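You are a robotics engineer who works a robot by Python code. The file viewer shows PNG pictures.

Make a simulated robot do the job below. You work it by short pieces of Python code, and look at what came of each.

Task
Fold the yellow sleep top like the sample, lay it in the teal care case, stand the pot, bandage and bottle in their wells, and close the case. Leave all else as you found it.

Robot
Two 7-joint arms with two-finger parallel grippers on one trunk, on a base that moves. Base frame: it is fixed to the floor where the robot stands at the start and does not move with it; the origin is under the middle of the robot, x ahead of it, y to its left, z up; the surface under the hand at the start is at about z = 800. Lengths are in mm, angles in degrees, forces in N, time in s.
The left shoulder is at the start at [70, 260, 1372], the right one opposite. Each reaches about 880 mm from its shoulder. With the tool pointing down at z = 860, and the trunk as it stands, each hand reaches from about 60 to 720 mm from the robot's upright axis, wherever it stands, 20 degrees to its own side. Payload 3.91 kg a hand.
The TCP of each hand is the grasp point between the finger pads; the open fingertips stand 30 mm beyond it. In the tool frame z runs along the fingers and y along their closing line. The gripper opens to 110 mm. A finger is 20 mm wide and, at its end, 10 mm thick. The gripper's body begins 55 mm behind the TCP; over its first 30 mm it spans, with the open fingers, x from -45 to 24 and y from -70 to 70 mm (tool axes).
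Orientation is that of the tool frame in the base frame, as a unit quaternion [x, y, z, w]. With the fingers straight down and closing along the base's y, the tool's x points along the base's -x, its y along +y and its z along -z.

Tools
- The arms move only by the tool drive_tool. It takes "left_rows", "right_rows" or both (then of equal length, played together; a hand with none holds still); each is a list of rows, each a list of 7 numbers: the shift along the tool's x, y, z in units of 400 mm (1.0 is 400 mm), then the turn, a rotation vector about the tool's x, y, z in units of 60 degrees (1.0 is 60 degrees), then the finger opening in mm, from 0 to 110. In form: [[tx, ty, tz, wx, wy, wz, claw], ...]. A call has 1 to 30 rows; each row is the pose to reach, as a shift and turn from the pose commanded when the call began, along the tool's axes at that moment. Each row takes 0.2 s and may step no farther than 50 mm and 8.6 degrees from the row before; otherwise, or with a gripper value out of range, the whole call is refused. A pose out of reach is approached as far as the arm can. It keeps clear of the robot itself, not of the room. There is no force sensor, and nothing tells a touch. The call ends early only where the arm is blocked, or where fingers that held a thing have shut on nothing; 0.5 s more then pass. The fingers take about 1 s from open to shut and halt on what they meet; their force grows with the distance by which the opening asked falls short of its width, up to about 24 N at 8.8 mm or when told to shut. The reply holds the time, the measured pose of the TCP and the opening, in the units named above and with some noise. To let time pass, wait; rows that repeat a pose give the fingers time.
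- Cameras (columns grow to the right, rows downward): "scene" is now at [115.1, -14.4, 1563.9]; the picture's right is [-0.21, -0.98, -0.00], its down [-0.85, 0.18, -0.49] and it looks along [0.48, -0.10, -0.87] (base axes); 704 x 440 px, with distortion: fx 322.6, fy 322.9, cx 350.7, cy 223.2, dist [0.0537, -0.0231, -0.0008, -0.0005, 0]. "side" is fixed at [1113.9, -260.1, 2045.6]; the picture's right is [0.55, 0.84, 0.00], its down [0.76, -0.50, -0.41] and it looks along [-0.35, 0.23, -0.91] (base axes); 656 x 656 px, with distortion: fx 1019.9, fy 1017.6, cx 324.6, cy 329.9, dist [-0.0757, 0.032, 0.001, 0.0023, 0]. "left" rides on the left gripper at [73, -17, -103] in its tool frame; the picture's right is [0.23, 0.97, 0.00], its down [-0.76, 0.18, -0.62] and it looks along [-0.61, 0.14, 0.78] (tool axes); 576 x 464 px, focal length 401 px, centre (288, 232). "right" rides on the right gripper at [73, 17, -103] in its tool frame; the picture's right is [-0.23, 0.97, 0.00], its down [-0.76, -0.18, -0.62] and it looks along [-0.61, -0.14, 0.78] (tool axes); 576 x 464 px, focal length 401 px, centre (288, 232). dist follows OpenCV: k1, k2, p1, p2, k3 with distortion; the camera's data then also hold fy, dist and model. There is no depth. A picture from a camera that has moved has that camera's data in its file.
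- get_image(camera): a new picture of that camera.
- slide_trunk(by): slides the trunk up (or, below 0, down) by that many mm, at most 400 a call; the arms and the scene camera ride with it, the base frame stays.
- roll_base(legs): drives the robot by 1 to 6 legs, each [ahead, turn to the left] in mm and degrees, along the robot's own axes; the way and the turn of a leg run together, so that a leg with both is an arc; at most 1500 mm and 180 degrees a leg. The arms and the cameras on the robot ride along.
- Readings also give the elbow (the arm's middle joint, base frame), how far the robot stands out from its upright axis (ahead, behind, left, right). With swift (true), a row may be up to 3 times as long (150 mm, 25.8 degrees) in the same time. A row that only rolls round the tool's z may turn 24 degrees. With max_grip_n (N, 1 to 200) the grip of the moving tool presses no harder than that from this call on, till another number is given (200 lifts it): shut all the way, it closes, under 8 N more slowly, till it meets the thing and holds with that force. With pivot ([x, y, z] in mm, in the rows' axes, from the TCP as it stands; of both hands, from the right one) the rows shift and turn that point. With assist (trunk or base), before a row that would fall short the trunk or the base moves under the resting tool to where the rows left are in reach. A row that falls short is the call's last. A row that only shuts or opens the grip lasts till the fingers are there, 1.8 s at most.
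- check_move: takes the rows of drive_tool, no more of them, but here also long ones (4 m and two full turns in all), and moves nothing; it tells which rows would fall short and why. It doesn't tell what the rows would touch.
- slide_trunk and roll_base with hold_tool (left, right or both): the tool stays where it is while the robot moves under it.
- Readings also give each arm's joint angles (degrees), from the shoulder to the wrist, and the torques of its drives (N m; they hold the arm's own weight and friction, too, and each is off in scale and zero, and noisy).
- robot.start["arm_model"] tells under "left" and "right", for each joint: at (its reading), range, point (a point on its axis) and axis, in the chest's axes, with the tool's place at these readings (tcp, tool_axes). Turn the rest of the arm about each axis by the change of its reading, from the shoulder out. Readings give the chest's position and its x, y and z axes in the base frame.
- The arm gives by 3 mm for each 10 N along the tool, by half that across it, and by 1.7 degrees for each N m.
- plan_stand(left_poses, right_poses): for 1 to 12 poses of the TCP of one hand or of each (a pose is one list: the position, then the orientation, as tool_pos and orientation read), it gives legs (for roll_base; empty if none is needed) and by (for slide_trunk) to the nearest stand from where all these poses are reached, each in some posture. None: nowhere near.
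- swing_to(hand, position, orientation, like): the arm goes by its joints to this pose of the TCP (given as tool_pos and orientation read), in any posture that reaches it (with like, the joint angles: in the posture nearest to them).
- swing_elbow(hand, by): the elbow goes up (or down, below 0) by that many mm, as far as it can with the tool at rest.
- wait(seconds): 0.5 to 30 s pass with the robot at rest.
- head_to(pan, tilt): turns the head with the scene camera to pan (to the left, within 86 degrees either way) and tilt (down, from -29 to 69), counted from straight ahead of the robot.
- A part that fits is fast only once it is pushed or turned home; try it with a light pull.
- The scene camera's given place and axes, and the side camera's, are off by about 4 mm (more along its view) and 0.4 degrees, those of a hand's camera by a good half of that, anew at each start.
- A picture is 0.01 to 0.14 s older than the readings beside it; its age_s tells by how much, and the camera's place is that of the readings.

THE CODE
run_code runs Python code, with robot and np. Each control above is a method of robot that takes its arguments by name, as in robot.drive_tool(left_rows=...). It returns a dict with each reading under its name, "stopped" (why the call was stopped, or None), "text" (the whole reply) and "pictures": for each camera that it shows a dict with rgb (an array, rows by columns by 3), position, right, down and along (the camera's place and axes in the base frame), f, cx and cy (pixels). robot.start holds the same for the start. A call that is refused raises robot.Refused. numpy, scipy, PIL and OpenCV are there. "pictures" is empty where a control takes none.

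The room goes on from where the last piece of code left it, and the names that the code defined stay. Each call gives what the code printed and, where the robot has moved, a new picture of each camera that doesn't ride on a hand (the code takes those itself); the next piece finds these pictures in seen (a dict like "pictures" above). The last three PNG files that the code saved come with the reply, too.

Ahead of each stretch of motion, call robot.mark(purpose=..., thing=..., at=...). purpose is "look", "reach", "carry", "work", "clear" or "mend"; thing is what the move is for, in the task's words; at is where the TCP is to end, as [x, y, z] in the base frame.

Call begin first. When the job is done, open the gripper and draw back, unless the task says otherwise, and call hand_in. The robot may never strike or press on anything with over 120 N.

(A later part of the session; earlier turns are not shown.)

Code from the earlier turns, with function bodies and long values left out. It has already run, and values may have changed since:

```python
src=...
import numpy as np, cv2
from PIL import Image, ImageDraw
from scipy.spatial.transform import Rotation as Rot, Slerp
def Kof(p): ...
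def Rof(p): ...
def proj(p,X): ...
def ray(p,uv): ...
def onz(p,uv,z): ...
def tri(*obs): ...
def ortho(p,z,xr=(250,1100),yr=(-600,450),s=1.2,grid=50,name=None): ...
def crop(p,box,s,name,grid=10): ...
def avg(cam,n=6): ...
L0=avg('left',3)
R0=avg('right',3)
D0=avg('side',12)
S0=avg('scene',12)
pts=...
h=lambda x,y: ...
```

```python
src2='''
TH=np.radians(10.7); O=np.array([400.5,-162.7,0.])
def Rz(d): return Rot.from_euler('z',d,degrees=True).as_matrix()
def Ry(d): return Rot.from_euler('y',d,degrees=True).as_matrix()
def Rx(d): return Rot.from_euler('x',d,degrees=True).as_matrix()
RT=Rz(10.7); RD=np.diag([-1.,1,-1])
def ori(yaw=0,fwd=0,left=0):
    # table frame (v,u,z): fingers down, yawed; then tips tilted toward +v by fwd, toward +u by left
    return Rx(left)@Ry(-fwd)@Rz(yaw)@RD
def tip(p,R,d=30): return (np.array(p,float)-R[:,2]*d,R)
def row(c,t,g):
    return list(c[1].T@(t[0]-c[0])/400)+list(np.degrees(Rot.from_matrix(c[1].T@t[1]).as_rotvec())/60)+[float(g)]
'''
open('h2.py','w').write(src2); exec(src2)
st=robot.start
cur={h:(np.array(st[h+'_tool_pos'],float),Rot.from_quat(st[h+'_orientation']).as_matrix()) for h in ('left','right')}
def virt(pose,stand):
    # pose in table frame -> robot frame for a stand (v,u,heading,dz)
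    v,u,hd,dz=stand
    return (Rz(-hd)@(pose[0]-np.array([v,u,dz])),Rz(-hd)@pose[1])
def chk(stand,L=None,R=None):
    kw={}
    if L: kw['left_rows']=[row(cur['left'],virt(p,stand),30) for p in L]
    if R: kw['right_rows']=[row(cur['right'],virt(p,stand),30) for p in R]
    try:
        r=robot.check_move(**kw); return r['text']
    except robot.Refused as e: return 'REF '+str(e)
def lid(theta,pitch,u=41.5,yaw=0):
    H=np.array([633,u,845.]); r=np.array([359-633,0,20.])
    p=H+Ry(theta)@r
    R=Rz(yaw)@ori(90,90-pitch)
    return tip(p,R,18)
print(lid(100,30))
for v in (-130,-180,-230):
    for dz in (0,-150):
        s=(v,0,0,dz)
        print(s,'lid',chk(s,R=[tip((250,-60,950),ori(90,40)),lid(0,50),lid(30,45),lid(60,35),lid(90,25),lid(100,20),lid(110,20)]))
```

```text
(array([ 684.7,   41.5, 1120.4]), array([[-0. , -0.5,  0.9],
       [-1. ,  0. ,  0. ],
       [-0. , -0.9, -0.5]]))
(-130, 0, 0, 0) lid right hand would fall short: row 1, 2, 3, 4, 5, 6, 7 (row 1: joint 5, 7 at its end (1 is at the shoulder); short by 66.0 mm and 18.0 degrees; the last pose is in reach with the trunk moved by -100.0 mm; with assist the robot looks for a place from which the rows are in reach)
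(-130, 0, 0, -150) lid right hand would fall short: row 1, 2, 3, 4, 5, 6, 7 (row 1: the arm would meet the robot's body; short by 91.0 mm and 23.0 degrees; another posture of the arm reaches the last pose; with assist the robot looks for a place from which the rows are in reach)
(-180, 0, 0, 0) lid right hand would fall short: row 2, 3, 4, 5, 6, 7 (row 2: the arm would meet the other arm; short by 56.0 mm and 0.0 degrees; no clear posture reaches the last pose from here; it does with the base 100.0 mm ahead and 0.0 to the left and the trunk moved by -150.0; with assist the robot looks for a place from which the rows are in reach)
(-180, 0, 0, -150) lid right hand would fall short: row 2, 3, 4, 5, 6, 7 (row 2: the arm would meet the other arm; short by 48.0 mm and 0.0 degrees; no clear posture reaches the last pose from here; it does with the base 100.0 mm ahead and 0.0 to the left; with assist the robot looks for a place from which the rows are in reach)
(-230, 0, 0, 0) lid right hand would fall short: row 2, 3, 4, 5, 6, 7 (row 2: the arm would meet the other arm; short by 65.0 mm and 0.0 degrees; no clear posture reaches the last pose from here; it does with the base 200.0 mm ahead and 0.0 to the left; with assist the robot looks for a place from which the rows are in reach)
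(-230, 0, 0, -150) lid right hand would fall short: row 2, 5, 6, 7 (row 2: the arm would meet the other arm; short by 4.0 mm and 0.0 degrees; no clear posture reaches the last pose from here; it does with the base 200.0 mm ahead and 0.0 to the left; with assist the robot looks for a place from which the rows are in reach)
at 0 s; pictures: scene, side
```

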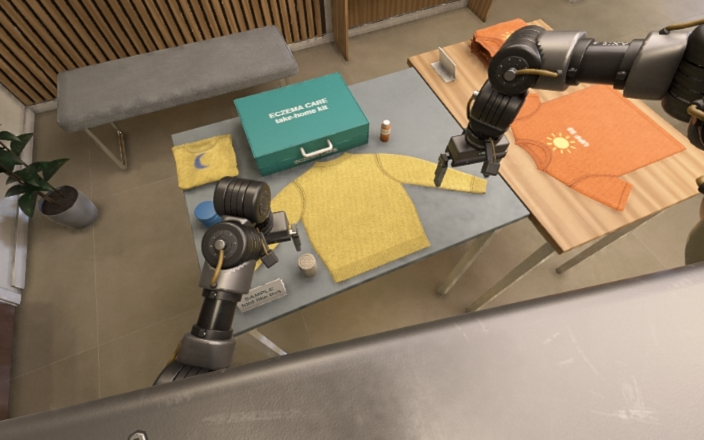

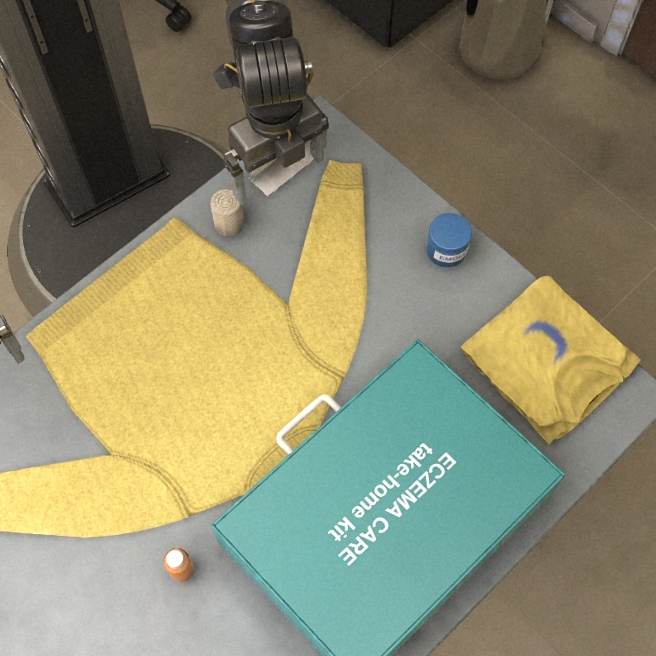

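```python
src3='''
from scipy.optimize import least_squares
AM=robot.start['arm_model']
def rod(a,t):
    K=np.array([[0,-a[2],a[1]],[a[2],0,-a[0]],[-a[1],a[0],0]]); return np.eye(3)+np.sin(t)*K+(1-np.cos(t))*K@K
AMN={h:dict(at=np.array(m['at']),pt=np.array(m['point']),ax=np.array([np.array(a)/np.linalg.norm(a) for a in m['axis']]),tcp=np.array(m['tcp']),R=Rot.from_matrix(np.array(m['tool_axes']).T).as_matrix(),rg=np.array(m['range'])) for h,m in AM.items()}
def fk(h,q):
    m=AMN[h]; R=np.eye(3); t=np.zeros(3); P=[];A=[]
    for i in range(7):
        P.append(R@m['pt'][i]+t); A.append(R@m['ax'][i])
        Ri=rod(m['ax'][i],np.radians(q[i]-m['at'][i])); t=t+R@(m['pt'][i]-Ri@m['pt'][i]); R=R@Ri
    return R@m['tcp']+t,R@m['R'],np.array(P),np.array(A)
def ik(h,pose,q0,it=60,center=0.0):
    m=AMN[h]; q=np.array(q0,float); lo,hi=m['rg'][:,0]+1,m['rg'][:,1]-1
    for k in range(it):
        p,R,P,A=fk(h,q)
        e=np.r_[(pose[0]-p)/200,Rot.from_matrix(pose[1]@R.T).as_rotvec()]
        if np.linalg.norm(e)<1e-3 and (center==0 or k>20): break
        J=np.r_[np.cross(A,p-P).T/200,A.T]
        g=-center*((q-(lo+hi)/2)/((hi-lo)/2))**5
        free=np.ones(7,bool)
        for _ in range(3):
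            Jf=J*free; Ji=Jf.T@np.linalg.inv(Jf@Jf.T+1e-3*np.eye(6))
            dq=np.degrees(Ji@e)+(np.eye(7)-Ji@Jf)@(g*free)
            bad=((q<=lo)&(dq<0))|((q>=hi)&(dq>0))
            if not bad.any(): break
            free&=~bad
        dq*=min(1,15/max(1e-9,np.abs(dq).max())); q=np.clip(q+dq,lo,hi)
    p,R,P,A=fk(h,q)
    return q,np.linalg.norm(pose[0]-p),np.degrees(np.linalg.norm(Rot.from_matrix(pose[1]@R.T).as_rotvec())),P
def margin(h,q):
    rg=AMN[h]['rg']; return np.minimum(q-rg[:,0],rg[:,1]-q).min()
'''
open('h3.py','w').write(src3); exec(src3)
rng=np.random.default_rng(0)
def sols(h,pose,stand,n=14):
    p,R=virt(pose,stand); p=p-np.array([0,0,1372.]); out=[]
    for i in range(n):
        rg=AMN[h]['rg']; q0=rng.uniform(rg[:,0]*.8,rg[:,1]*.8); q0[3]=70
        q,e,a,P=ik(h,(p,R),q0,center=10)
        if e<3 and a<1.5: out.append((margin(h,q),q,P[3]+[0,0,1372+stand[3]]))
    out.sort(key=lambda x:-x[0]); return out
def show(name,h,pose,stand,k=1):
    o=sols(h,pose,stand)
    print(name,h,len(o),*[f"| m{m:.0f} q{q.round()} el{e.round()}" for m,q,e in o[:k]])
for stand in [(-140,0,0,0),(-170,0,0,-120),(-230,0,0,-120)]:
    print(stand)
    for h,yaw in (('left',-90),('right',90)):
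        for th,pi in ((0,50),(60,35),(105,20)):
            p=np.array([633,41.5,845.])+Ry(th)@np.array([359-633,0,20.])
            show(f'lid{th}',h,tip(p,ori(yaw,90-pi),18),stand)
    show('cuff','left',tip((110,355,800),ori(-35)),stand)
    show('cuff to','left',tip((110,-45,810),ori(35,0,30)),stand)
    show('hem','left',tip((25,115,800),ori(0)),stand)
    show('hem to','left',tip((25,55,810),ori(0,0,45)),stand)
    show('sh','right',tip((310,135,800),ori(0)),stand)
    show('sh to','right',tip((310,35,810),ori(0,0,45)),stand)
    show('half','left',tip((340,62,800),ori(-90,0,-10)),stand)
    show('half to','left',tip((30,62,820),ori(-90,45,-10)),stand)
    show('lay','left',tip((600,62,830),ori(-90,20,-10)),stand)
```

```text
(-140, 0, 0, 0)
lid0 left 9 | m37 q[ 49.  14. -94.  94. -42. -77.  45.] el[ 354.  319. 1127.]
lid60 left 6 | m30 q[ 51.  12. -58.  98. -34. -85.   3.] el[ 371.  314. 1148.]
lid105 left 6 | m22 q[ 72.  -1. -90.  41.  -3. -42.   3.] el[ 430.  225. 1257.]
lid0 right 11 | m27 q[ 38.   4. -90.  86.  16. -81. -16.] el[ 302. -257. 1071.]
lid60 right 7 | m23 q[ 62.  -0. -67.  83. -58. -83.  35.] el[ 409. -231. 1204.]
lid105 right 0
cuff left 12 | m26 q[ 42.  60. -98. 118. -51. -42.  99.] el[ 211.  572. 1207.]
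cuff to left 0
hem left 4 | m19 q[ -6.  25. -71. 122.  24. -96.  49.] el[  44.  396. 1018.]
hem to left 0
sh right 5 | m1 q[ 34. -22. -42.  43. -41. -78.  87.] el[ 280.  -99. 1100.]
sh to right 6 | m42 q[ 42.  19. -79.  75. -39.  -4. 122.] el[ 321. -352. 1102.]
half left 9 | m31 q[  65.   11. -108.   75.  -53.  -13.   61.] el[ 407.  306. 1204.]
half to left 6 | m27 q[-39.  10. -59. 110.  54. -17. -89.] el[-157.  297. 1070.]
lay left 0
(-170, 0, 0, -120)
lid0 left 5 | m14 q[ 48.  12. -95. 105.  70. -97. -65.] el[349. 307. 998.]
lid60 left 7 | m20 q[ 52.   3. -44.  99.  -0. -95. -45.] el[ 381.  260. 1034.]
lid105 left 10 | m21 q[ 79.  -2. -72.  38. -11. -43. -10.] el[ 442.  216. 1189.]
lid0 right 10 | m20 q[ 40.   4. -74.  98.   8. -95. -24.] el[ 319. -254.  965.]
lid60 right 11 | m19 q[ 59.  -4. -59.  88.  19. -94. -50.] el[ 399. -208. 1071.]
lid105 right 0
cuff left 6 | m9 q[  65.   62. -103.  135.  -72.  -32.  124.] el[ 252.  581. 1161.]
cuff to left 0
hem left 4 | m3 q[  80.  -14. -135.  141.  -68.  -39. -119.] el[ 422.  149. 1166.]
hem to left 0
sh right 0
sh to right 3 | m34 q[ 51.  22. -74.  90. -50.  -8. 137.] el[ 359. -374. 1034.]
half left 10 | m26 q[  81.   13. -110.   87.  -58.   -5.   73.] el[ 439.  317. 1183.]
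half to left 10 | m9 q[ -54.   -5.  -48.  135.   45.  -25. -119.] el[-223.  205. 1016.]
lay left 8 | m15 q[ 64.  -8. -19.  17. -28. -55. -43.] el[ 419.  195. 1118.]
(-230, 0, 0, -120)
lid0 left 10 | m28 q[ 34.   9. -50.  98. -24. -87. -15.] el[299. 294. 951.]
lid60 left 11 | m25 q[ 63.   2. -40.  80. -53. -81.   2.] el[ 419.  257. 1102.]
lid105 left 0
lid0 right 8 | m23 q[ 40.   0. -63.  88.  -4. -88. -23.] el[ 324. -235.  971.]
lid60 right 7 | m18 q[ 72.  -5. -54.  67. -53. -76.  15.] el[ 433. -203. 1157.]
lid105 right 0
cuff left 7 | m18 q[  85.   55. -125.  126.  -58.  -24.  120.] el[ 304.  557. 1215.]
cuff to left 0
hem left 3 | m9 q[  85.   -3. -132.  135.  -61.  -32. -139.] el[ 444.  221. 1198.]
hem to left 0
sh right 0
sh to right 5 | m36 q[ 59.  18. -80.  75. -48.   2. 134.] el[ 389. -349. 1066.]
half left 10 | m29 q[  83.    8. -114.   71.  -55.    5.   65.] el[ 444.  285. 1193.]
half to left 7 | m9 q[ -46.  -11.  -43.  135.   45.  -35. -124.] el[-179.  164.  982.]
lay left 0
at 0 s; pictures: none, as the robot has not moved
```

```python
robot.mark(purpose='look',thing='free room to the right of the base',at=[516,-366,971])
r=robot.head_to(pan=-60,tilt=50)
print(r['text'])
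S1=avg('scene',3)
crop(S1,(0,0,704,440),2,'a.png',grid=50)
```

```text
time: 1.6
left_tool_pos: [445.6, 102.0, 920.7]
left_orientation: [-0.001, 1.0, -0.001, 0.0]
left_finger_gap: 110.0
left_joint angles: [11.7, -4.8, -22.5, 102.1, 0.4, -114.7, 22.7]
left_joint torques: [10.5, -5.46, -0.63, 5.65, 0.02, -0.06, 0.14]
left_elbow: [174.0, 217.0, 1009.0]
right_tool_pos: [516.2, -366.1, 971.5]
right_orientation: [0.0, 1.0, 0.0, 0.0]
right_finger_gap: 110.0
right_joint angles: [80.6, 45.7, -102.6, 90.6, -70.7, -6.7, 134.4]
right_joint torques: [22.11, 1.49, 6.82, 0.72, 0.01, 0.05, -0.1]
right_elbow: [351.0, -510.0, 1319.0]
trunk travel left (down, up): [-882.0, 58.0]
robot x, y, heading: [-0.3, -0.1, 0.0]
stands out: [580.0, 280.0, 320.0, 590.0]
chest position: [0.2, -0.2, 1371.8]
chest axes: [[1.0, 0.0, -0.0002], [0.0, 1.0, 0.0002], [0.0002, -0.0002, 1.0]]
head pan, tilt: [-59.9, 50.0]
at 2 s; pictures: scene, side, a.png
```

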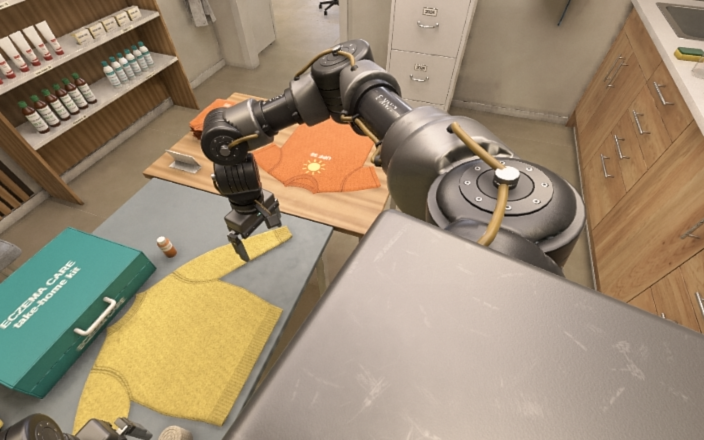

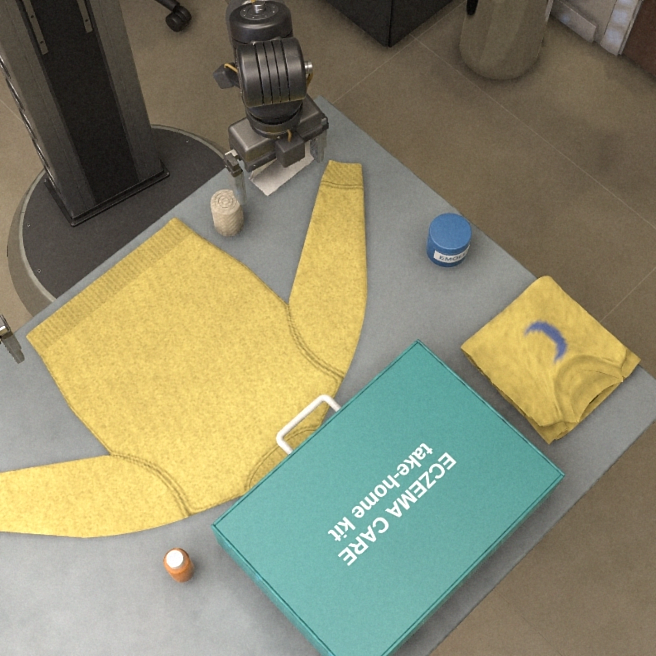

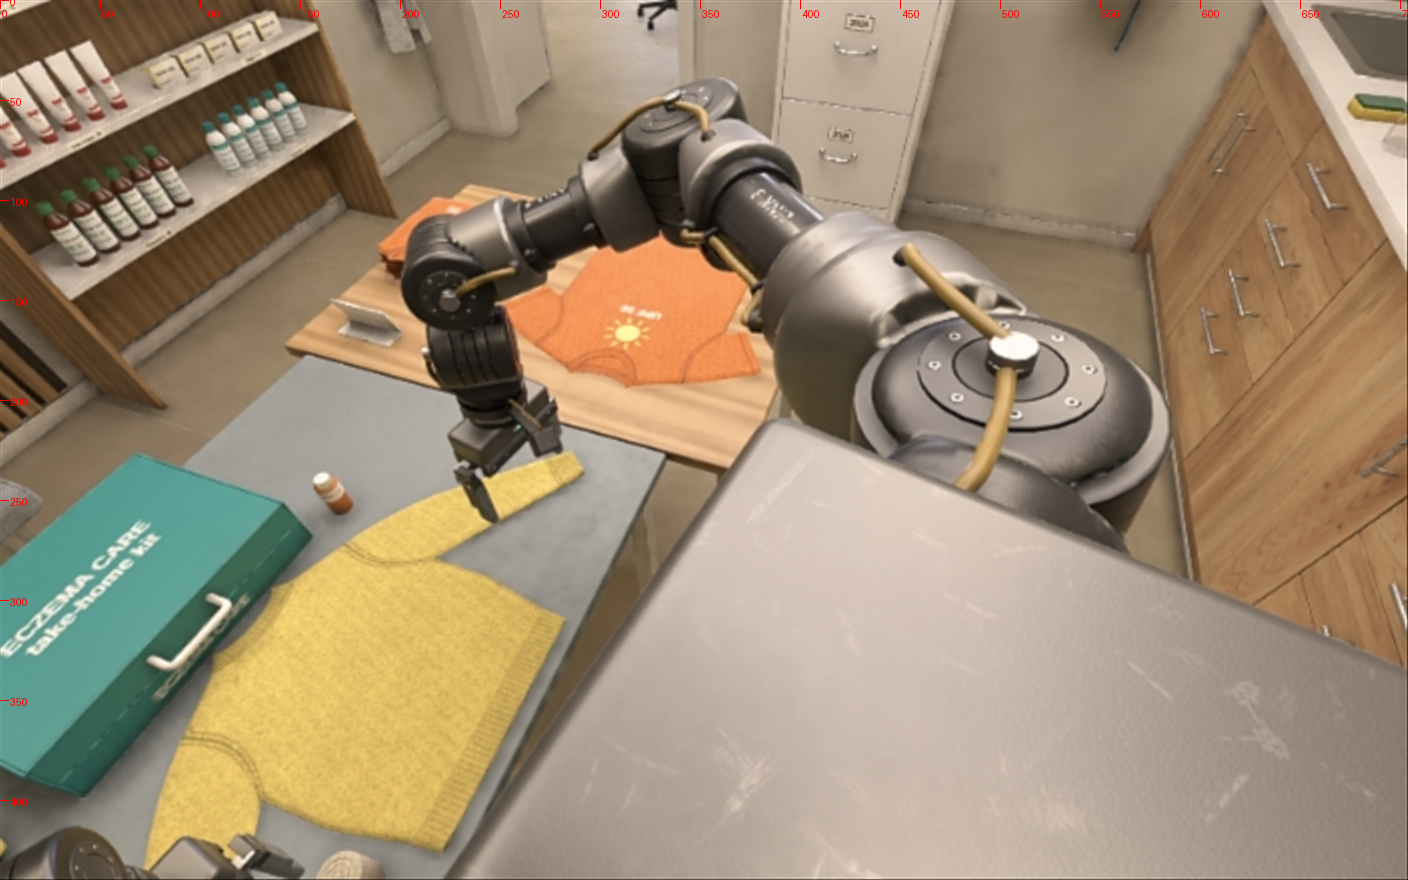

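```python
for stand in [(-160,0,0,0),(-160,0,0,-80)]:
    print(stand)
    for yaw in (0,180):
      for h in ('left','right'):
        show(f'y{yaw} hem',h,tip((25,115,800),ori(yaw)),stand,2)
        show(f'y{yaw} hem to',h,tip((25,55,810),ori(yaw,0,20)),stand,2)
        show(f'y{yaw} sh',h,tip((300,135,800),ori(yaw)),stand,2)
        show(f'y{yaw} sh to',h,tip((300,35,810),ori(yaw,0,20)),stand,2)
    for yaw in (-37,53,143,-127):
        show(f'cuff {yaw}','left',tip((110,355,800),ori(yaw)),stand)
        show(f'cuff to {-yaw}','left',tip((110,-45,810),ori(-yaw,0,0)),stand)
```

```text
(-160, 0, 0, 0)
y0 hem left 2 | m18 q[-17.  17. -45. 121.  -6. -97.  54.] el[ -19.  350. 1014.] | m10 q[  54.    5. -126.  119.  -74.  -50. -152.] el[ 366.  272. 1135.]
y0 hem to left 2 | m1 q[  58.  -22. -132.   99.  -83.  -21. -137.] el[ 350.   97. 1174.] | m1 q[  58.  -22. -132.   99.  -83.  -21. -137.] el[ 350.   97. 1174.]
y0 sh left 3 | m17 q[ 10.  -3. -19.  88.   4. -98.  15.] el[ 165.  232. 1006.] | m16 q[ 12.  -1. -27.  86.  30. -99.  -3.] el[ 175.  238. 1008.]
y0 sh to left 6 | m10 q[  26.   -8.  -53.   67.   13. -105.   37.] el[ 249.  185. 1046.] | m9 q[  29.  -10.  -64.   61.   48. -106.   10.] el[ 261.  169. 1057.]
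y0 hem right 7 | m16 q[  4.  -7. -77.  91.  12. -99.  65.] el[ 100. -183. 1002.] | m10 q[  -2.  -13.  -56.   88.  -51. -101.  106.] el[  77. -153. 1008.]
y0 hem to right 9 | m22 q[-19.  -1. -40. 111. -28. -83.  65.] el[ -31. -234. 1007.] | m21 q[-17.  -2. -37. 110. -47. -83.  81.] el[ -17. -231. 1004.]
y0 sh right 0
y0 sh to right 7 | m19 q[ 44.   6. -69.  70. -65. -33. 130.] el[ 343. -273. 1108.] | m10 q[ 23.  -8. -18.  67. -74. -71.  93.] el[ 245. -196. 1042.]
y180 hem left 4 | m18 q[ -17.   18.  -47.  121.   -4.  -97. -127.] el[ -14.  354. 1014.] | m17 q[   2.   25.  -80.  120.   45.  -98. -144.] el[  85.  391. 1016.]
y180 hem to left 2 | m1 q[  58.  -22. -132.   99.  -83.  -21.   43.] el[ 350.   97. 1174.] | m1 q[  58.  -22. -132.   99.  -83.  -21.   43.] el[ 350.   97. 1174.]
y180 sh left 4 | m28 q[  69.   14. -116.   83.  -56.  -16.  -22.] el[ 414.  325. 1226.] | m26 q[  71.   13. -121.   83.  -53.  -14.  -19.] el[ 420.  318. 1237.]
y180 sh to left 10 | m10 q[  26.   -8.  -54.   67.   16. -105. -146.] el[ 250.  184. 1047.] | m9 q[  28.  -13.  -30.   58.  -57. -106.  -90.] el[ 264.  159. 1062.]
y180 hem right 4 | m16 q[   4.   -7.  -77.   91.   12.  -99. -115.] el[ 101. -183. 1002.] | m14 q[   8.   -9.  -89.   88.   50. -101. -140.] el[ 124. -168. 1008.]
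y180 hem to right 10 | m26 q[  39.    6. -103.  109.  -58.  -56.   -9.] el[ 302. -272. 1072.] | m25 q[  48.    2. -115.  109.  -51.  -52.   -1.] el[ 341. -247. 1107.]
y180 sh right 0
y180 sh to right 4 | m18 q[ 43.   6. -66.  69. -66. -34. -52.] el[ 338. -271. 1104.] | m13 q[ 36.   3. -51.  68. -71. -45. -61.] el[ 309. -255. 1077.]
cuff -37 left 12 | m28 q[ 39.  59. -90. 115. -56. -41.  96.] el[ 208.  568. 1198.]
cuff to 37 left 8 | m13 q[   2.   -3.  -56.   98.   -1. -102.   94.] el[ 99. 213. 996.]
cuff 53 left 9 | m16 q[-18.  -4.  18. 117.  12. -99.  23.] el[ -19.  244. 1003.]
cuff to -53 left 8 | m13 q[   1.   -4.  -53.   98.   -9. -102.    9.] el[ 94. 208. 997.]
cuff 143 left 10 | m19 q[ 24.  58. -68. 115. -65. -43. -87.] el[ 172.  565. 1170.]
cuff to -143 left 6 | m13 q[   1.   -4.  -54.   98.   -6. -102.  -83.] el[ 95. 210. 997.]
cuff -127 left 11 | m28 q[  52.   57. -109.  116.  -47.  -39.    9.] el[ 242.  564. 1222.]
cuff to 127 left 7 | m10 q[  13.   -2.  -79.   94.   54. -105.  152.] el[ 158.  217. 1005.]
(-160, 0, 0, -80)
y0 hem left 7 | m9 q[  72.  -11. -138.  135.  -69.  -43. -125.] el[ 413.  168. 1158.] | m9 q[  70.   -9. -135.  135.  -74.  -43. -124.] el[ 411.  180. 1145.]
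y0 hem to left 0
y0 sh left 8 | m8 q[  71.   19. -101.   94.  -74.  -19.  164.] el[ 415.  354. 1164.] | m7 q[  73.   18. -105.   94.  -71.  -18.  165.] el[ 420.  351. 1177.]
y0 sh to left 2 | m1 q[  89.  -22. -141.   75.  -60.   13. -171.] el[ 413.  101. 1259.] | m1 q[  89.  -22. -141.   75.  -60.   13. -171.] el[ 413.  101. 1259.]
y0 hem right 4 | m1 q[   4.   -9.  -74.  104.    2. -114.   72.] el[ 101. -169.  925.] | m1 q[  -1.  -11.  -67.  103.  -12. -114.   78.] el[  78. -160.  926.]
y0 hem to right 4 | m17 q[-15.   1. -54. 124.   3. -98.  48.] el[ -13. -240.  922.] | m8 q[-28. -15. -28. 123. -43. -99.  60.] el[ -77. -146.  961.]
y0 sh right 0
y0 sh to right 6 | m16 q[ 58.   9. -82.  84. -68. -24. 153.] el[ 394. -292. 1097.] | m15 q[ 58.   9. -80.  84. -69. -24. 152.] el[ 392. -291. 1094.]
y180 hem left 7 | m9 q[  70.   -8. -134.  135.  -75.  -43.   56.] el[ 410.  183. 1142.] | m9 q[  69.   -8. -134.  135.  -75.  -43.   56.] el[ 410.  183. 1142.]
y180 hem to left 0
y180 sh left 5 | m17 q[  76.   17. -110.   95.  -67.  -16.  -13.] el[ 426.  346. 1191.] | m16 q[  75.   18. -108.   95.  -68.  -16.  -14.] el[ 423.  348. 1185.]
y180 sh to left 1 | m6 q[  81.  -17. -126.   69.  -76.    3.   -1.] el[ 417.  125. 1218.]
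y180 hem right 4 | m1 q[   3.  -10.  -72.  104.   -1. -114. -107.] el[  97. -168.  925.] | m1 q[   9.   -8.  -82.  103.   18. -114. -115.] el[ 130. -174.  927.]
y180 hem to right 7 | m16 q[ -23.   -7.  -39.  124.  -22.  -98. -125.] el[ -57. -193.  940.] | m16 q[  61.   -7. -117.  123.  -67.  -49.   32.] el[ 388. -184. 1099.]
y180 sh right 0
y180 sh to right 9 | m31 q[  71.    9. -103.   88.  -53.  -13.  -17.] el[ 425. -287. 1160.] | m30 q[  70.    9. -101.   87.  -54.  -14.  -18.] el[ 423. -288. 1154.]
cuff -37 left 7 | m14 q[  68.   60. -117.  130.  -58.  -37.  115.] el[ 262.  574. 1199.]
cuff to 37 left 2 | m7 q[  74.  -16. -118.  106.  -71.  -21. -111.] el[ 408.  128. 1183.]
cuff 53 left 8 | m12 q[  78.  -11.  133.  130.   59.  -37. -150.] el[ 433.  207. 1196.]
cuff to -53 left 1 | m8 q[  72.  -15. -115.  105.  -75.  -22.  158.] el[ 406.  135. 1169.]
cuff 143 left 11 | m14 q[  59.   62. -104.  130.  -65.  -37.  -65.] el[ 242.  579. 1178.]
cuff to -143 left 4 | m7 q[  73.  -16. -117.  106.  -73.  -21.   69.] el[ 408.  130. 1177.]
cuff -127 left 9 | m14 q[  63.   61. -110.  130.  -62.  -37.   25.] el[ 251.  577. 1188.]
cuff to 127 left 4 | m6 q[  76.  -17. -120.  106.  -69.  -20.  -20.] el[ 409.  123. 1192.]
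at 2 s; pictures: none, as the robot has not moved
```

```python
robot.mark(purpose='reach',thing='teal care case and yellow sleep top (stand in front of them)',at=[662,-9,921])
r=robot.roll_base(legs=[[0,-38.3],[310,0],[0,49]])
print(r['text'])
r=robot.head_to(pan=0,tilt=58)
print(r['text'])
```

```text
time: 7.8
left_tool_pos: [664.5, -10.6, 920.6]
left_orientation: [-0.09, 0.996, 0.0, 0.0]
left_finger_gap: 110.0
left_joint angles: [11.7, -4.8, -22.5, 102.0, 0.4, -114.6, 22.7]
left_joint torques: [10.85, -5.31, -0.67, 6.12, -0.02, -0.07, 0.17]
left_elbow: [377.0, 55.0, 1009.0]
right_tool_pos: [817.3, -458.0, 971.3]
right_orientation: [-0.09, 0.996, 0.0, 0.0]
right_finger_gap: 110.0
right_joint angles: [80.5, 45.7, -102.5, 90.5, -70.8, -6.8, 134.4]
right_joint torques: [21.9, 1.76, 6.81, 0.94, 0.13, 0.11, -0.14]
right_elbow: [680.0, -628.0, 1318.0]
trunk travel left (down, up): [-882.0, 58.0]
robot x, y, heading: [242.1, -190.2, 10.3]
stands out: [580.0, 280.0, 320.0, 590.0]
chest position: [244.4, -190.2, 1371.8]
chest axes: [[0.9841, 0.1778, 0.0], [-0.1778, 0.9841, 0.0008], [0.0001, -0.0008, 1.0]]
head pan, tilt: [-59.9, 50.0]
time: 9.5
left_tool_pos: [664.7, -10.0, 920.4]
left_orientation: [-0.09, 0.996, 0.0, 0.0]
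left_finger_gap: 110.0
left_joint angles: [11.7, -4.8, -22.5, 102.0, 0.4, -114.7, 22.7]
left_joint torques: [10.55, -5.58, -0.49, 5.76, -0.02, -0.04, 0.19]
left_elbow: [377.0, 55.0, 1009.0]
right_tool_pos: [817.3, -457.6, 971.4]
right_orientation: [-0.089, 0.996, 0.0, 0.0]
right_finger_gap: 110.0
right_joint angles: [80.5, 45.7, -102.5, 90.5, -70.8, -6.8, 134.4]
right_joint torques: [22.37, 1.52, 6.76, 0.72, -0.02, 0.02, -0.16]
right_elbow: [680.0, -629.0, 1318.0]
trunk travel left (down, up): [-882.0, 58.0]
robot x, y, heading: [242.1, -190.2, 10.3]
stands out: [580.0, 280.0, 320.0, 590.0]
chest position: [244.5, -189.4, 1371.8]
chest axes: [[0.9841, 0.1774, -0.0002], [-0.1774, 0.9841, 0.0002], [0.0002, -0.0002, 1.0]]
head pan, tilt: [0.0, 57.9]
at 10 s; pictures: scene, side
```

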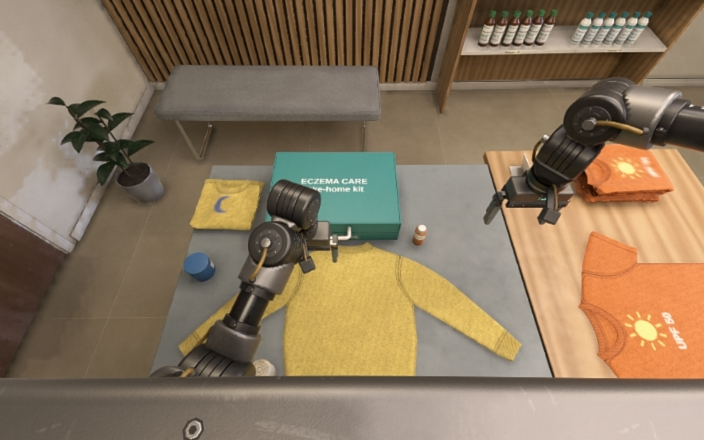

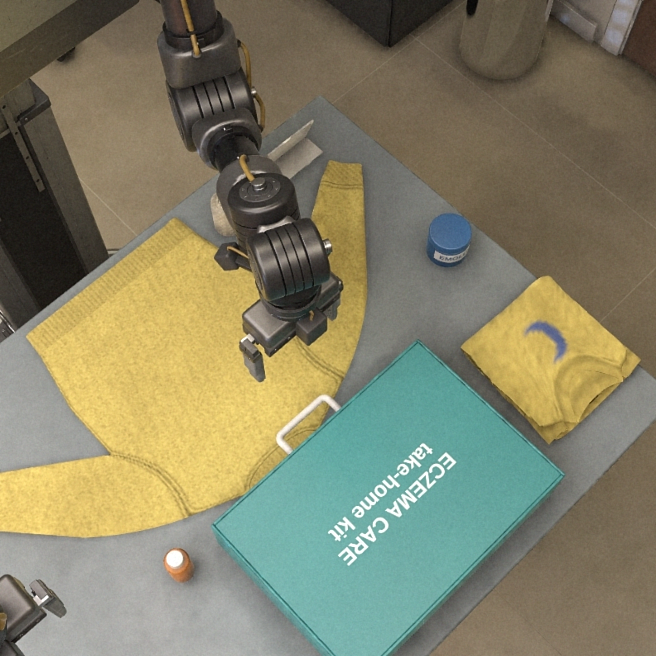

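```python
src4='''
def toT(p):
    q=dict(p); q['position']=RT.T@(np.array(p['position'],float)-O)
    for k in ('right','down','along'): q[k]=RT.T@np.array(p[k],float)
    return q
def B(p): return (RT@np.array(p,float)+O).round().tolist()
def T(p): return RT.T@(np.array(p,float)-O)
def poseT(r,h): return (T(r[h+'_tool_pos']),RT.T@Rot.from_quat(r[h+'_orientation']).as_matrix())
def cam(c,n=4): return toT(avg(c,n))
'''
open('h4.py','w').write(src4); exec(src4)
last=r
S2=cam('scene',8);D2=cam('side',8);L2=cam('left');R2=cam('right')
D0T=toT(D0);S0T=toT(S0)
for h in ('left','right'): print(poseT(r,h))
crop(L2,(0,0,576,464),2,'a.png',grid=20)
crop(R2,(0,0,576,464),2,'b.png',grid=20)
crop(S2,(170,140,550,390),3.5,'c.png',grid=10)
```

```text
(array([288. , 101. , 920.4]), array([[-1.,  0.,  0.],
       [ 0.,  1.,  0.],
       [ 0.,  0., -1.]]))
(array([ 354.8, -367.2,  971.4]), array([[-1.,  0.,  0.],
       [ 0.,  1.,  0.],
       [ 0.,  0., -1.]]))
at 10 s; pictures: a.png, b.png, c.png
```

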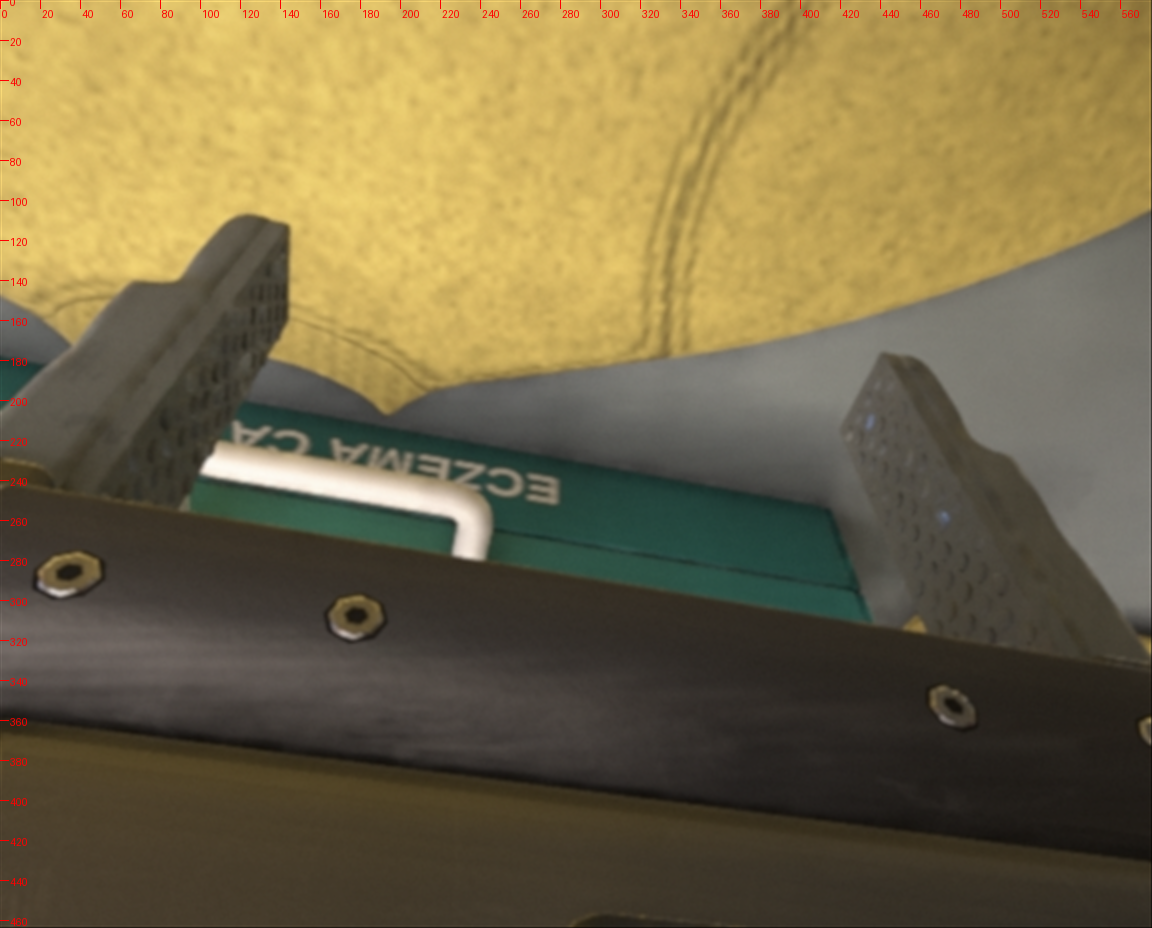

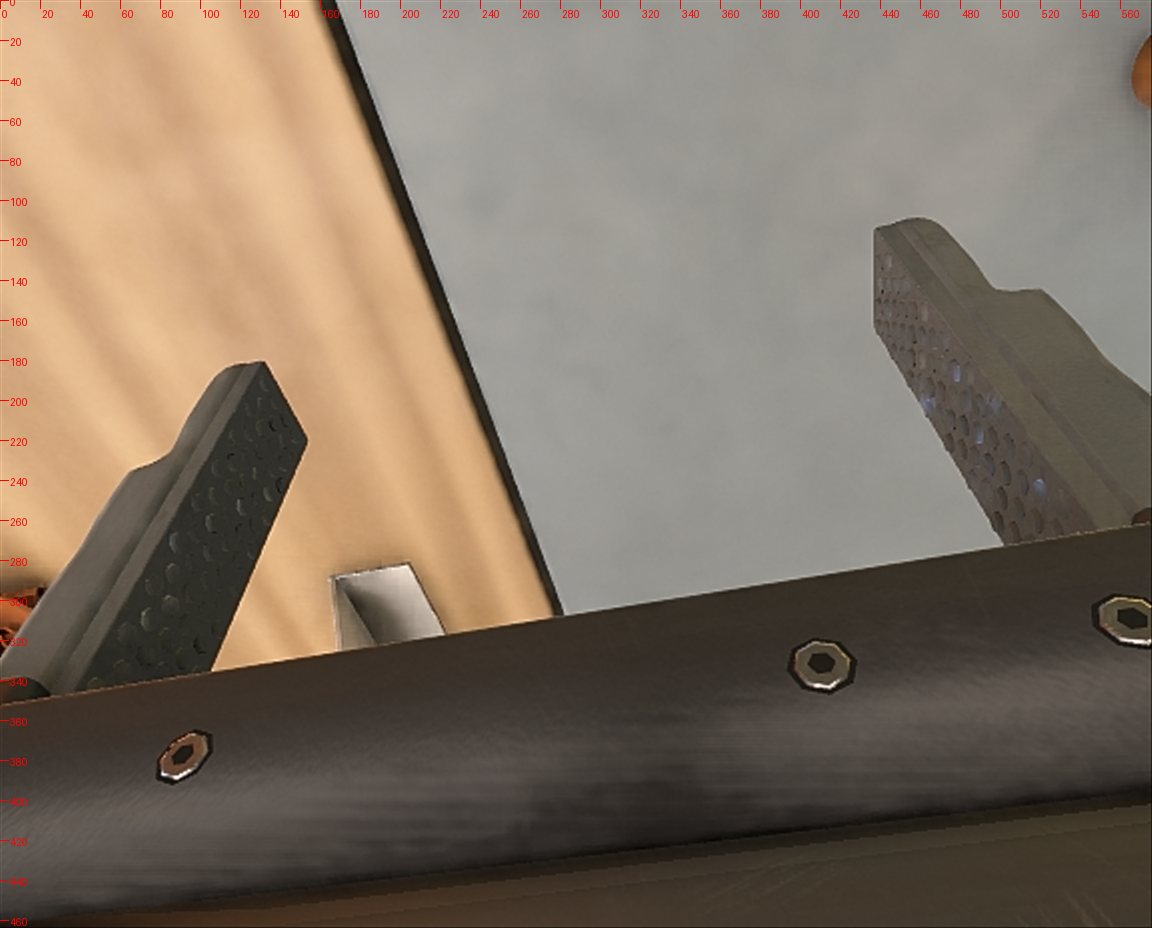

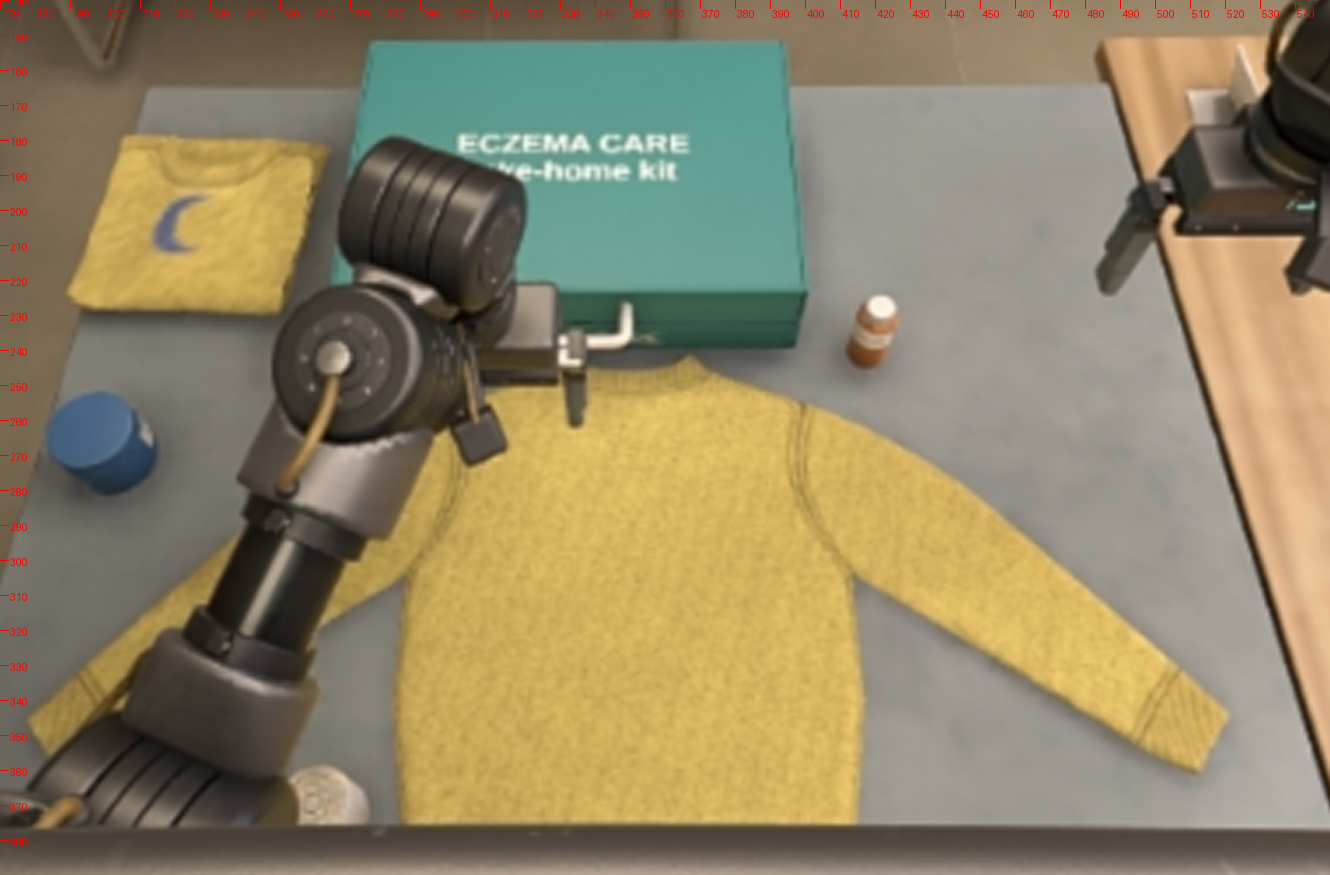

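```python
pl=poseT(last,'left');pr=poseT(last,'right')
for nm,p,ps,obs in (('L',L2,pl,[(290,226),(289,322),(885,353),(842,428)]),('R',R2,pr,[(264,362),(308,440),(874,229),(874,328)])):
    for (x,y),o in zip([(10,-55),(-10,-55),(10,55),(-10,55)],obs):
        print(nm,proj(p,ps[0]+ps[1]@np.array([x,y,30.]))*2,o)
sc=lambda x,y:(170+x/3.5,140+y/3.5)
hh=lambda x,y:(x/2,y/2)
print('shoulder L seam: Lcam',onz(L2,hh(667,356),803),'side',onz(D0T,(150+867/4.5,325+228/4.5),803),'scene0',onz(S0T,(160+669/5,60+602/5),803))
print('collar L tip: Lcam',onz(L2,hh(387,414),803),'scene0',onz(S0T,(160+773/5,60+506/5),803))
print('case FL bottom: Lcam',onz(L2,hh(831,509),800),'scene0',onz(S0T,(160+509/5,60+580/5),800))
print('case bottom edge',onz(L2,hh(240,402),800))
print('shoulder R seam: scene2',onz(S2,sc(805,402),803),'side',onz(D0T,(150+180/4.5,325+858/4.5),803))
print('armpit R: scene2',onz(S2,sc(855,577),803),'side',onz(D0T,pts['armpit R'][1],803),onz(S0T,pts['armpit R'][0],803), 'R0',onz(toT(R0),h_(868,362),803) if False else onz(toT(R0),(433.75,180.75),803))
print('armpit L: scene2',onz(S2,sc(406,577),803),'side',onz(D0T,pts['armpit L'][1],803),'L0',onz(toT(L0),(158.75,238.75),803))
print('cuff R',onz(S2,sc(1229,714),803),onz(S2,sc(1199,773),803),'R0',onz(toT(R0),(122.75,140.75),803))
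print('cuff L',onz(S2,sc(27,720),803),'side',onz(D0T,(361.25,163.25),803),onz(D0T,(329.75,159.75),803),'L0',onz(toT(L0),(521.25,138.25),803),onz(toT(L0),(493.25,73.25),803))
print('case FR top',onz(S2,sc(807,291),883),onz(D0T,pts['case FR top'][1],883))
print('case FR bot',onz(S2,sc(796,347),800))
print('case BR, BL top',onz(S2,sc(783,41),883),onz(S2,sc(371,42),883),onz(D0T,(565,475),883))
print('handle L corner',tri((L2,hh(470,508)),(D0T,pts['handle L'][1])), onz(L2,hh(470,508),865),onz(D0T,pts['handle L'][1],865))
print('handle R corner',onz(S2,sc(625,340),865),onz(D0T,pts['handle R'][1],865))
def onv(p,uv,v):
    d=ray(p,uv); return p['position']+d*(v-p['position'][0])/d[0]
print('seam',onv(L2,hh(850,589),390),onv(L2,hh(500,532),390))
crop(D2,(220,290,360,400),8,'a.png')
for s in (-1,1):
    print('tips in side',proj(D2,pl[0]+pl[1]@np.array([-10,s*55,30.])),proj(D2,pl[0]+pl[1]@np.array([10,s*55,30.])))
    print('tips in scene',proj(S2,pl[0]+pl[1]@np.array([10,s*60,30.]))*3.5-np.array([170,140])*3.5,proj(S2,pr[0]+pr[1]@np.array([10,s*60,30.]))*3.5-np.array([170,140])*3.5)
```

```text
L [280.5 218.9] (290, 226)
L [280.3 320.8] (289, 322)
L [874.6 346.4] (885, 353)
L [830.5 429.3] (842, 428)
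R [283.8 345.4] (264, 362)
R [327.5 428.2] (308, 440)
R [877.9 217.2] (874, 229)
R [877.8 319.2] (874, 328)
shoulder L seam: Lcam [337.6 140.9 803. ] side [338.2 135.6 803. ] scene0 [335.3 129.9 803. ]
collar L tip: Lcam [379.9  55.8 803. ] scene0 [379.3  49.8 803. ]
case FL bottom: Lcam [389.2 220.5 800. ] scene0 [388.9 211.  800. ]
case bottom edge [388.1   6.9 800. ]
shoulder R seam: scene2 [ 341.1 -130.8  803. ] side [ 341.5 -132.1  803. ]
armpit R: scene2 [ 207.6 -152.9  803. ] side [ 210.7 -153.8  803. ] [ 206.7 -157.2  803. ] R0 [ 205.2 -153.1  803. ]
armpit L: scene2 [210.1 155.4 803. ] side [213.4 155.3 803. ] L0 [205.4 163.2 803. ]
cuff R [ 118.9 -380.3  803. ] [  84.1 -351.5  803. ] R0 [  78.5 -355.1  803. ]
cuff L [121.5 385.5 803. ] side [118.7 387.1 803. ] [ 82.7 358.3 803. ] L0 [117.9 390.4 803. ] [ 81.7 360.2 803. ]
case FR top [ 389.4 -126.2  883. ] [ 388.7 -128.5  883. ]
case FR bot [ 390.1 -128.6  800. ]
case BR, BL top [ 633.1 -127.9  883. ] [634.  212.1 883. ] [633. 213. 883.]
handle L corner (array([359.3,  84.5, 863.7]), array([3., 3.])) [359.2  87.4 865. ] [359.2  81.2 865. ]
handle R corner [360.4   4.1 865. ] [359.9   4.2 865. ]
seam [390. 217. 840.] [390.   98.6 839.9]
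tips in side [268.  373.8] [257.1 362.9]
tips in scene [568.9 431.2] [1295.9  298.8]
tips in side [333.2 317.9] [322.2 307.4]
tips in scene [385.4 431.7] [1105.9  298.8]
at 10 s; pictures: a.png
```

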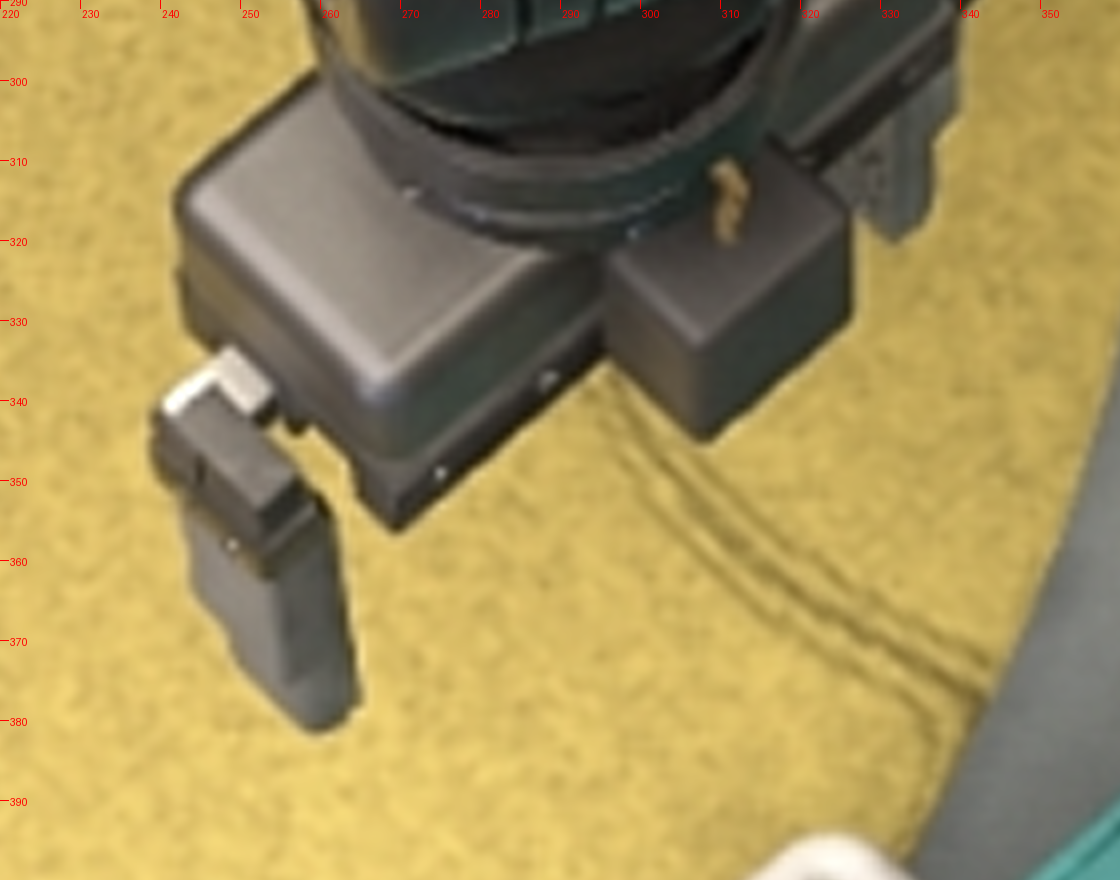

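```python
src5='''
from scipy.interpolate import CubicSpline, PchipInterpolator
from scipy.spatial.transform import RotationSpline
O=np.array([400.5,-162.7,0.])+RT@np.array([0,5.5,0])
CO={'side':np.array([-1,4,0.]),'scene':np.array([-1.5,3,0.]),'left':np.zeros(3),'right':np.zeros(3)}
def cam(c,n=4):
    p=toT(avg(c,n)); p['position']=p['position']+CO[c]; return p
HS=('left','right')
def ang(A,Bm): return np.degrees(np.linalg.norm(Rot.from_matrix(A.T@Bm).as_rotvec()))
def dense(way,n=400):
    # way: list of (pos,R,gap); smooth curve through them
    P=np.array([w[0] for w in way]); 
    d=[max(np.linalg.norm(P[i+1]-P[i]),ang(way[i][1],way[i+1][1])*3,1e-2) for i in range(len(way)-1)]
    s=np.r_[0,np.cumsum(d)]; t=np.linspace(0,s[-1],n)
    if len(way)==2: X=P[0]+np.outer(t/s[-1],P[1]-P[0])
    else: X=PchipInterpolator(s,P)(t)
    Rs=Slerp(s,Rot.from_matrix([w[1] for w in way]))(np.clip(t,0,s[-1])).as_matrix()
    G=np.interp(t,s,[w[2] for w in way])
    return X,Rs,G
def cost(X,Rs,v,w):
    dp=np.linalg.norm(np.diff(X,axis=0),axis=1)
    da=np.degrees(np.linalg.norm(Rot.from_matrix(np.transpose(Rs[:-1],(0,2,1))@Rs[1:]).as_rotvec(),axis=1))
    return np.r_[0,np.cumsum(np.maximum(dp/v,da/w)+1e-9)]
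def ease(n):
    sp=np.ones(n)
    if n>=4: sp[0]=.55; sp[-1]=.4; sp[-2]=.8
    return np.cumsum(sp)/sp.sum(), sp.sum()
def nrows(c):
    n=1
    while ease(n)[1]<c: n+=1
    return n
def path(ways,v=40,w=8,n=None,start=None):
    # ways: {hand:[(pos,R,gap),...]} -> {hand:[(pos,R,gap)] per row}
    D={h:dense([(start or CMD)[h]]+list(wy)) for h,wy in ways.items()}
    C={h:cost(D[h][0],D[h][1],v,w) for h in D}
    N=max([nrows(C[h][-1]) for h in C]+[n or 1]); f=ease(N)[0]; out={}
    for h in D:
        X,Rs,G=D[h]; k=np.interp(f*C[h][-1],C[h],np.arange(len(X))); i=np.minimum(k.astype(int),len(X)-2); a=k-i
        out[h]=[(X[j]*(1-b)+X[j+1]*b,Rs[j+int(round(b))],G[j]*(1-b)+G[j+1]*b) for j,b in zip(i,a)]
    return out
def cat(*ps):
    out={h:[] for p in ps for h in p}
    for p in ps:
        n=max(len(x) for x in p.values())
        for h in out:
            x=list(p.get(h,[])); out[h]+=x
            out[h]+=[out[h][-1] if out[h] else CMD[h]]*(n-len(x))
    return out
def ends(p): return {**CMD,**{h:x[-1] for h,x in p.items()}}
def mkrows(p,base=None): return {h+'_rows':[row((base or CMD)[h],w,np.clip(w[2],0,110)) for w in x] for h,x in p.items()}
def check(p,step=1):
    n=max(len(x) for x in p.values()); step=max(step,int(np.ceil(n/30)))
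    idx=list(range(n-1,-1,-step))[::-1]
    try: t=robot.check_move(**mkrows({h:[x[i] for i in idx] for h,x in p.items()}))['text']
    except robot.Refused as e: t='REFUSED '+str(e)
    print(n,'rows, step',step,':',t); return t
def report(r,hs=HS):
    for h in hs:
        p,R=poseT(r,h)
        print(f"{h}: tcp {p} tip {p+R[:,2]*30} err {p-CMD[h][0]} ang {ang(R,CMD[h][1]):.1f} gap {r[h+'_finger_gap']} q {np.round(r[h+'_joint angles'])} el {T(r[h+'_elbow']).round()} tq {r[h+'_joint torques']}")
    print('t',r['time'],'stopped',r['stopped'],'chest',T(r['chest position']))
def sync(r,hs=HS):
    for h in hs: CMD[h]=poseT(r,h)+(CMD[h][2] if h in CMD else r[h+'_finger_gap'],)
def run(p,quiet=False,**kw):
    global last
    n=max(len(x) for x in p.values()); k=int(np.ceil(n/30)); m=int(np.ceil(n/k))
    for i in range(0,n,m):
        q={h:x[i:i+m] for h,x in p.items()}
        r=robot.drive_tool(**mkrows(q),**kw); last=r
        for h in q: CMD[h]=q[h][-1]
        if r['stopped'] or 'short' in r['text']:
            print('!!!',r['text']); report(r,tuple(p)); sync(r,tuple(p)); raise RuntimeError('stopped')
    if not quiet: report(r,tuple(p))
    return r
def W(p,R,g,d=30): return tip(p,R,d)+(g,)
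def mark(purpose,thing,p): robot.mark(purpose=purpose,thing=thing,at=B(p))
'''
open('h5.py','w').write(src5); exec(src5)
CMD={}; sync(last)
print(CMD['left'][0],CMD['right'][0])
HINGE=np.array([632,41.2,840.]); HR=np.array([359-632,0,25.])
def lidp(th,pitch,g,back=0):
    return W(HINGE+Ry(th)@HR,ori(-90,90-pitch),g,16+back)
pre=path({'left':[lidp(0,42,22,45)]})
p2=path({'left':[lidp(0,42,22)]},v=15,start=ends(pre))
p3=path({'left':[lidp(t,42-t*0.08,22) for t in range(5,111,5)]},v=30,start=ends(p2))
check(pre);check(cat(pre,p2,p3))
```

```text
[288.   95.5 920.4] [ 354.8 -372.7  971.4]
14 rows, step 1 : every row is in reach
38 rows, step 2 : left hand would fall short: row 19 (row 19: the arm is stretched; short by 31.0 mm and 1.0 degrees; no clear posture reaches the last pose from here; it does with the base 100.0 mm ahead and 0.0 to the left; with assist the robot looks for a place from which the rows are in reach)
at 10 s; pictures: scene, side
```

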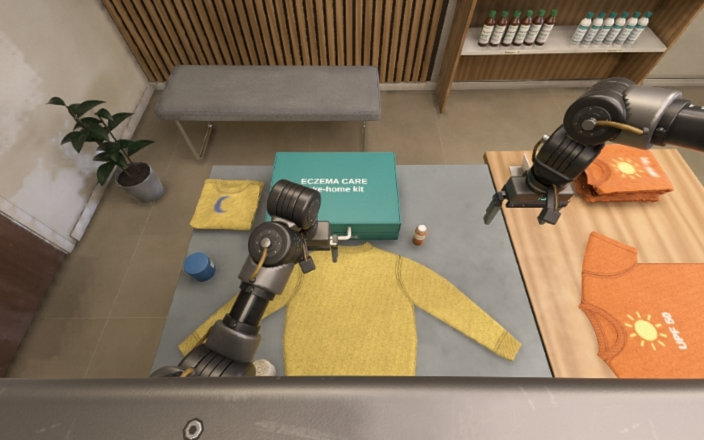

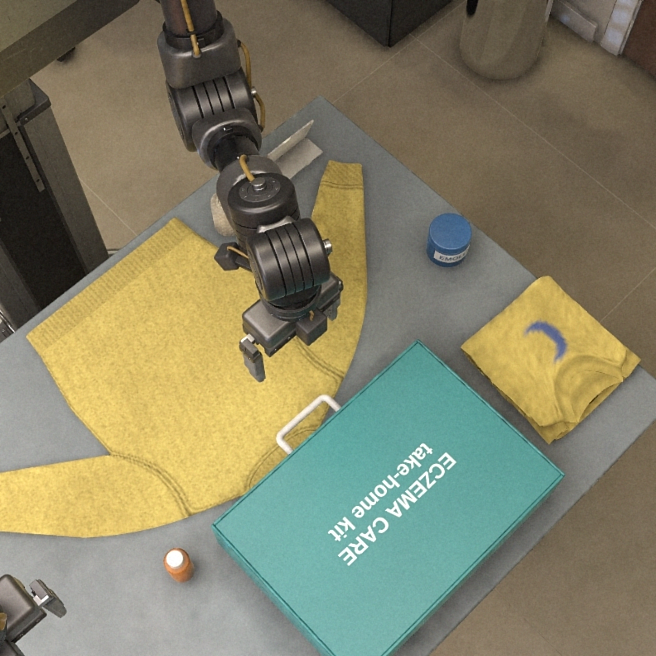

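```python
HINGE=np.array([632,46,840.])
mark('reach','handle of the teal care case',lidp(0,42,22)[0])
pre=path({'left':[lidp(0,42,22,40)]})
r=run(pre)
L3=cam('left');D3=cam('side')
im=crop(L3,(0,0,576,464),2,None,grid=20); d=ImageDraw.Draw(im)
for X in [(359,3,865),(359,80,865),(359,46,865),(388.5,3,865),(388.5,80,865),(388.5,0,883),(388.5,0,840),(388.5,0,800)]:
    x,y=proj(L3,np.array(X,float))*2; d.ellipse([x-4,y-4,x+4,y+4],outline='red')
im.save('a.png')
crop(D3,(200,300,400,500),5,'b.png')
```

```text
left: tcp [317.4  45.8 902. ] tip [339.7  45.8 881.9] err [ 0.1 -0.2 -0.5] ang 0.1 gap 22.1 q [  54.   15. -105.  102.  -28.  -86.   42.] el [ 210.  325. 1145.] tq [14.72, -2.5, 5.93, 3.01, 0.64, -0.46, 0.11]
t 12.9 stopped None chest [-158.5   -2.3 1371.8]
at 13 s; pictures: scene, side, a.png, b.png
```

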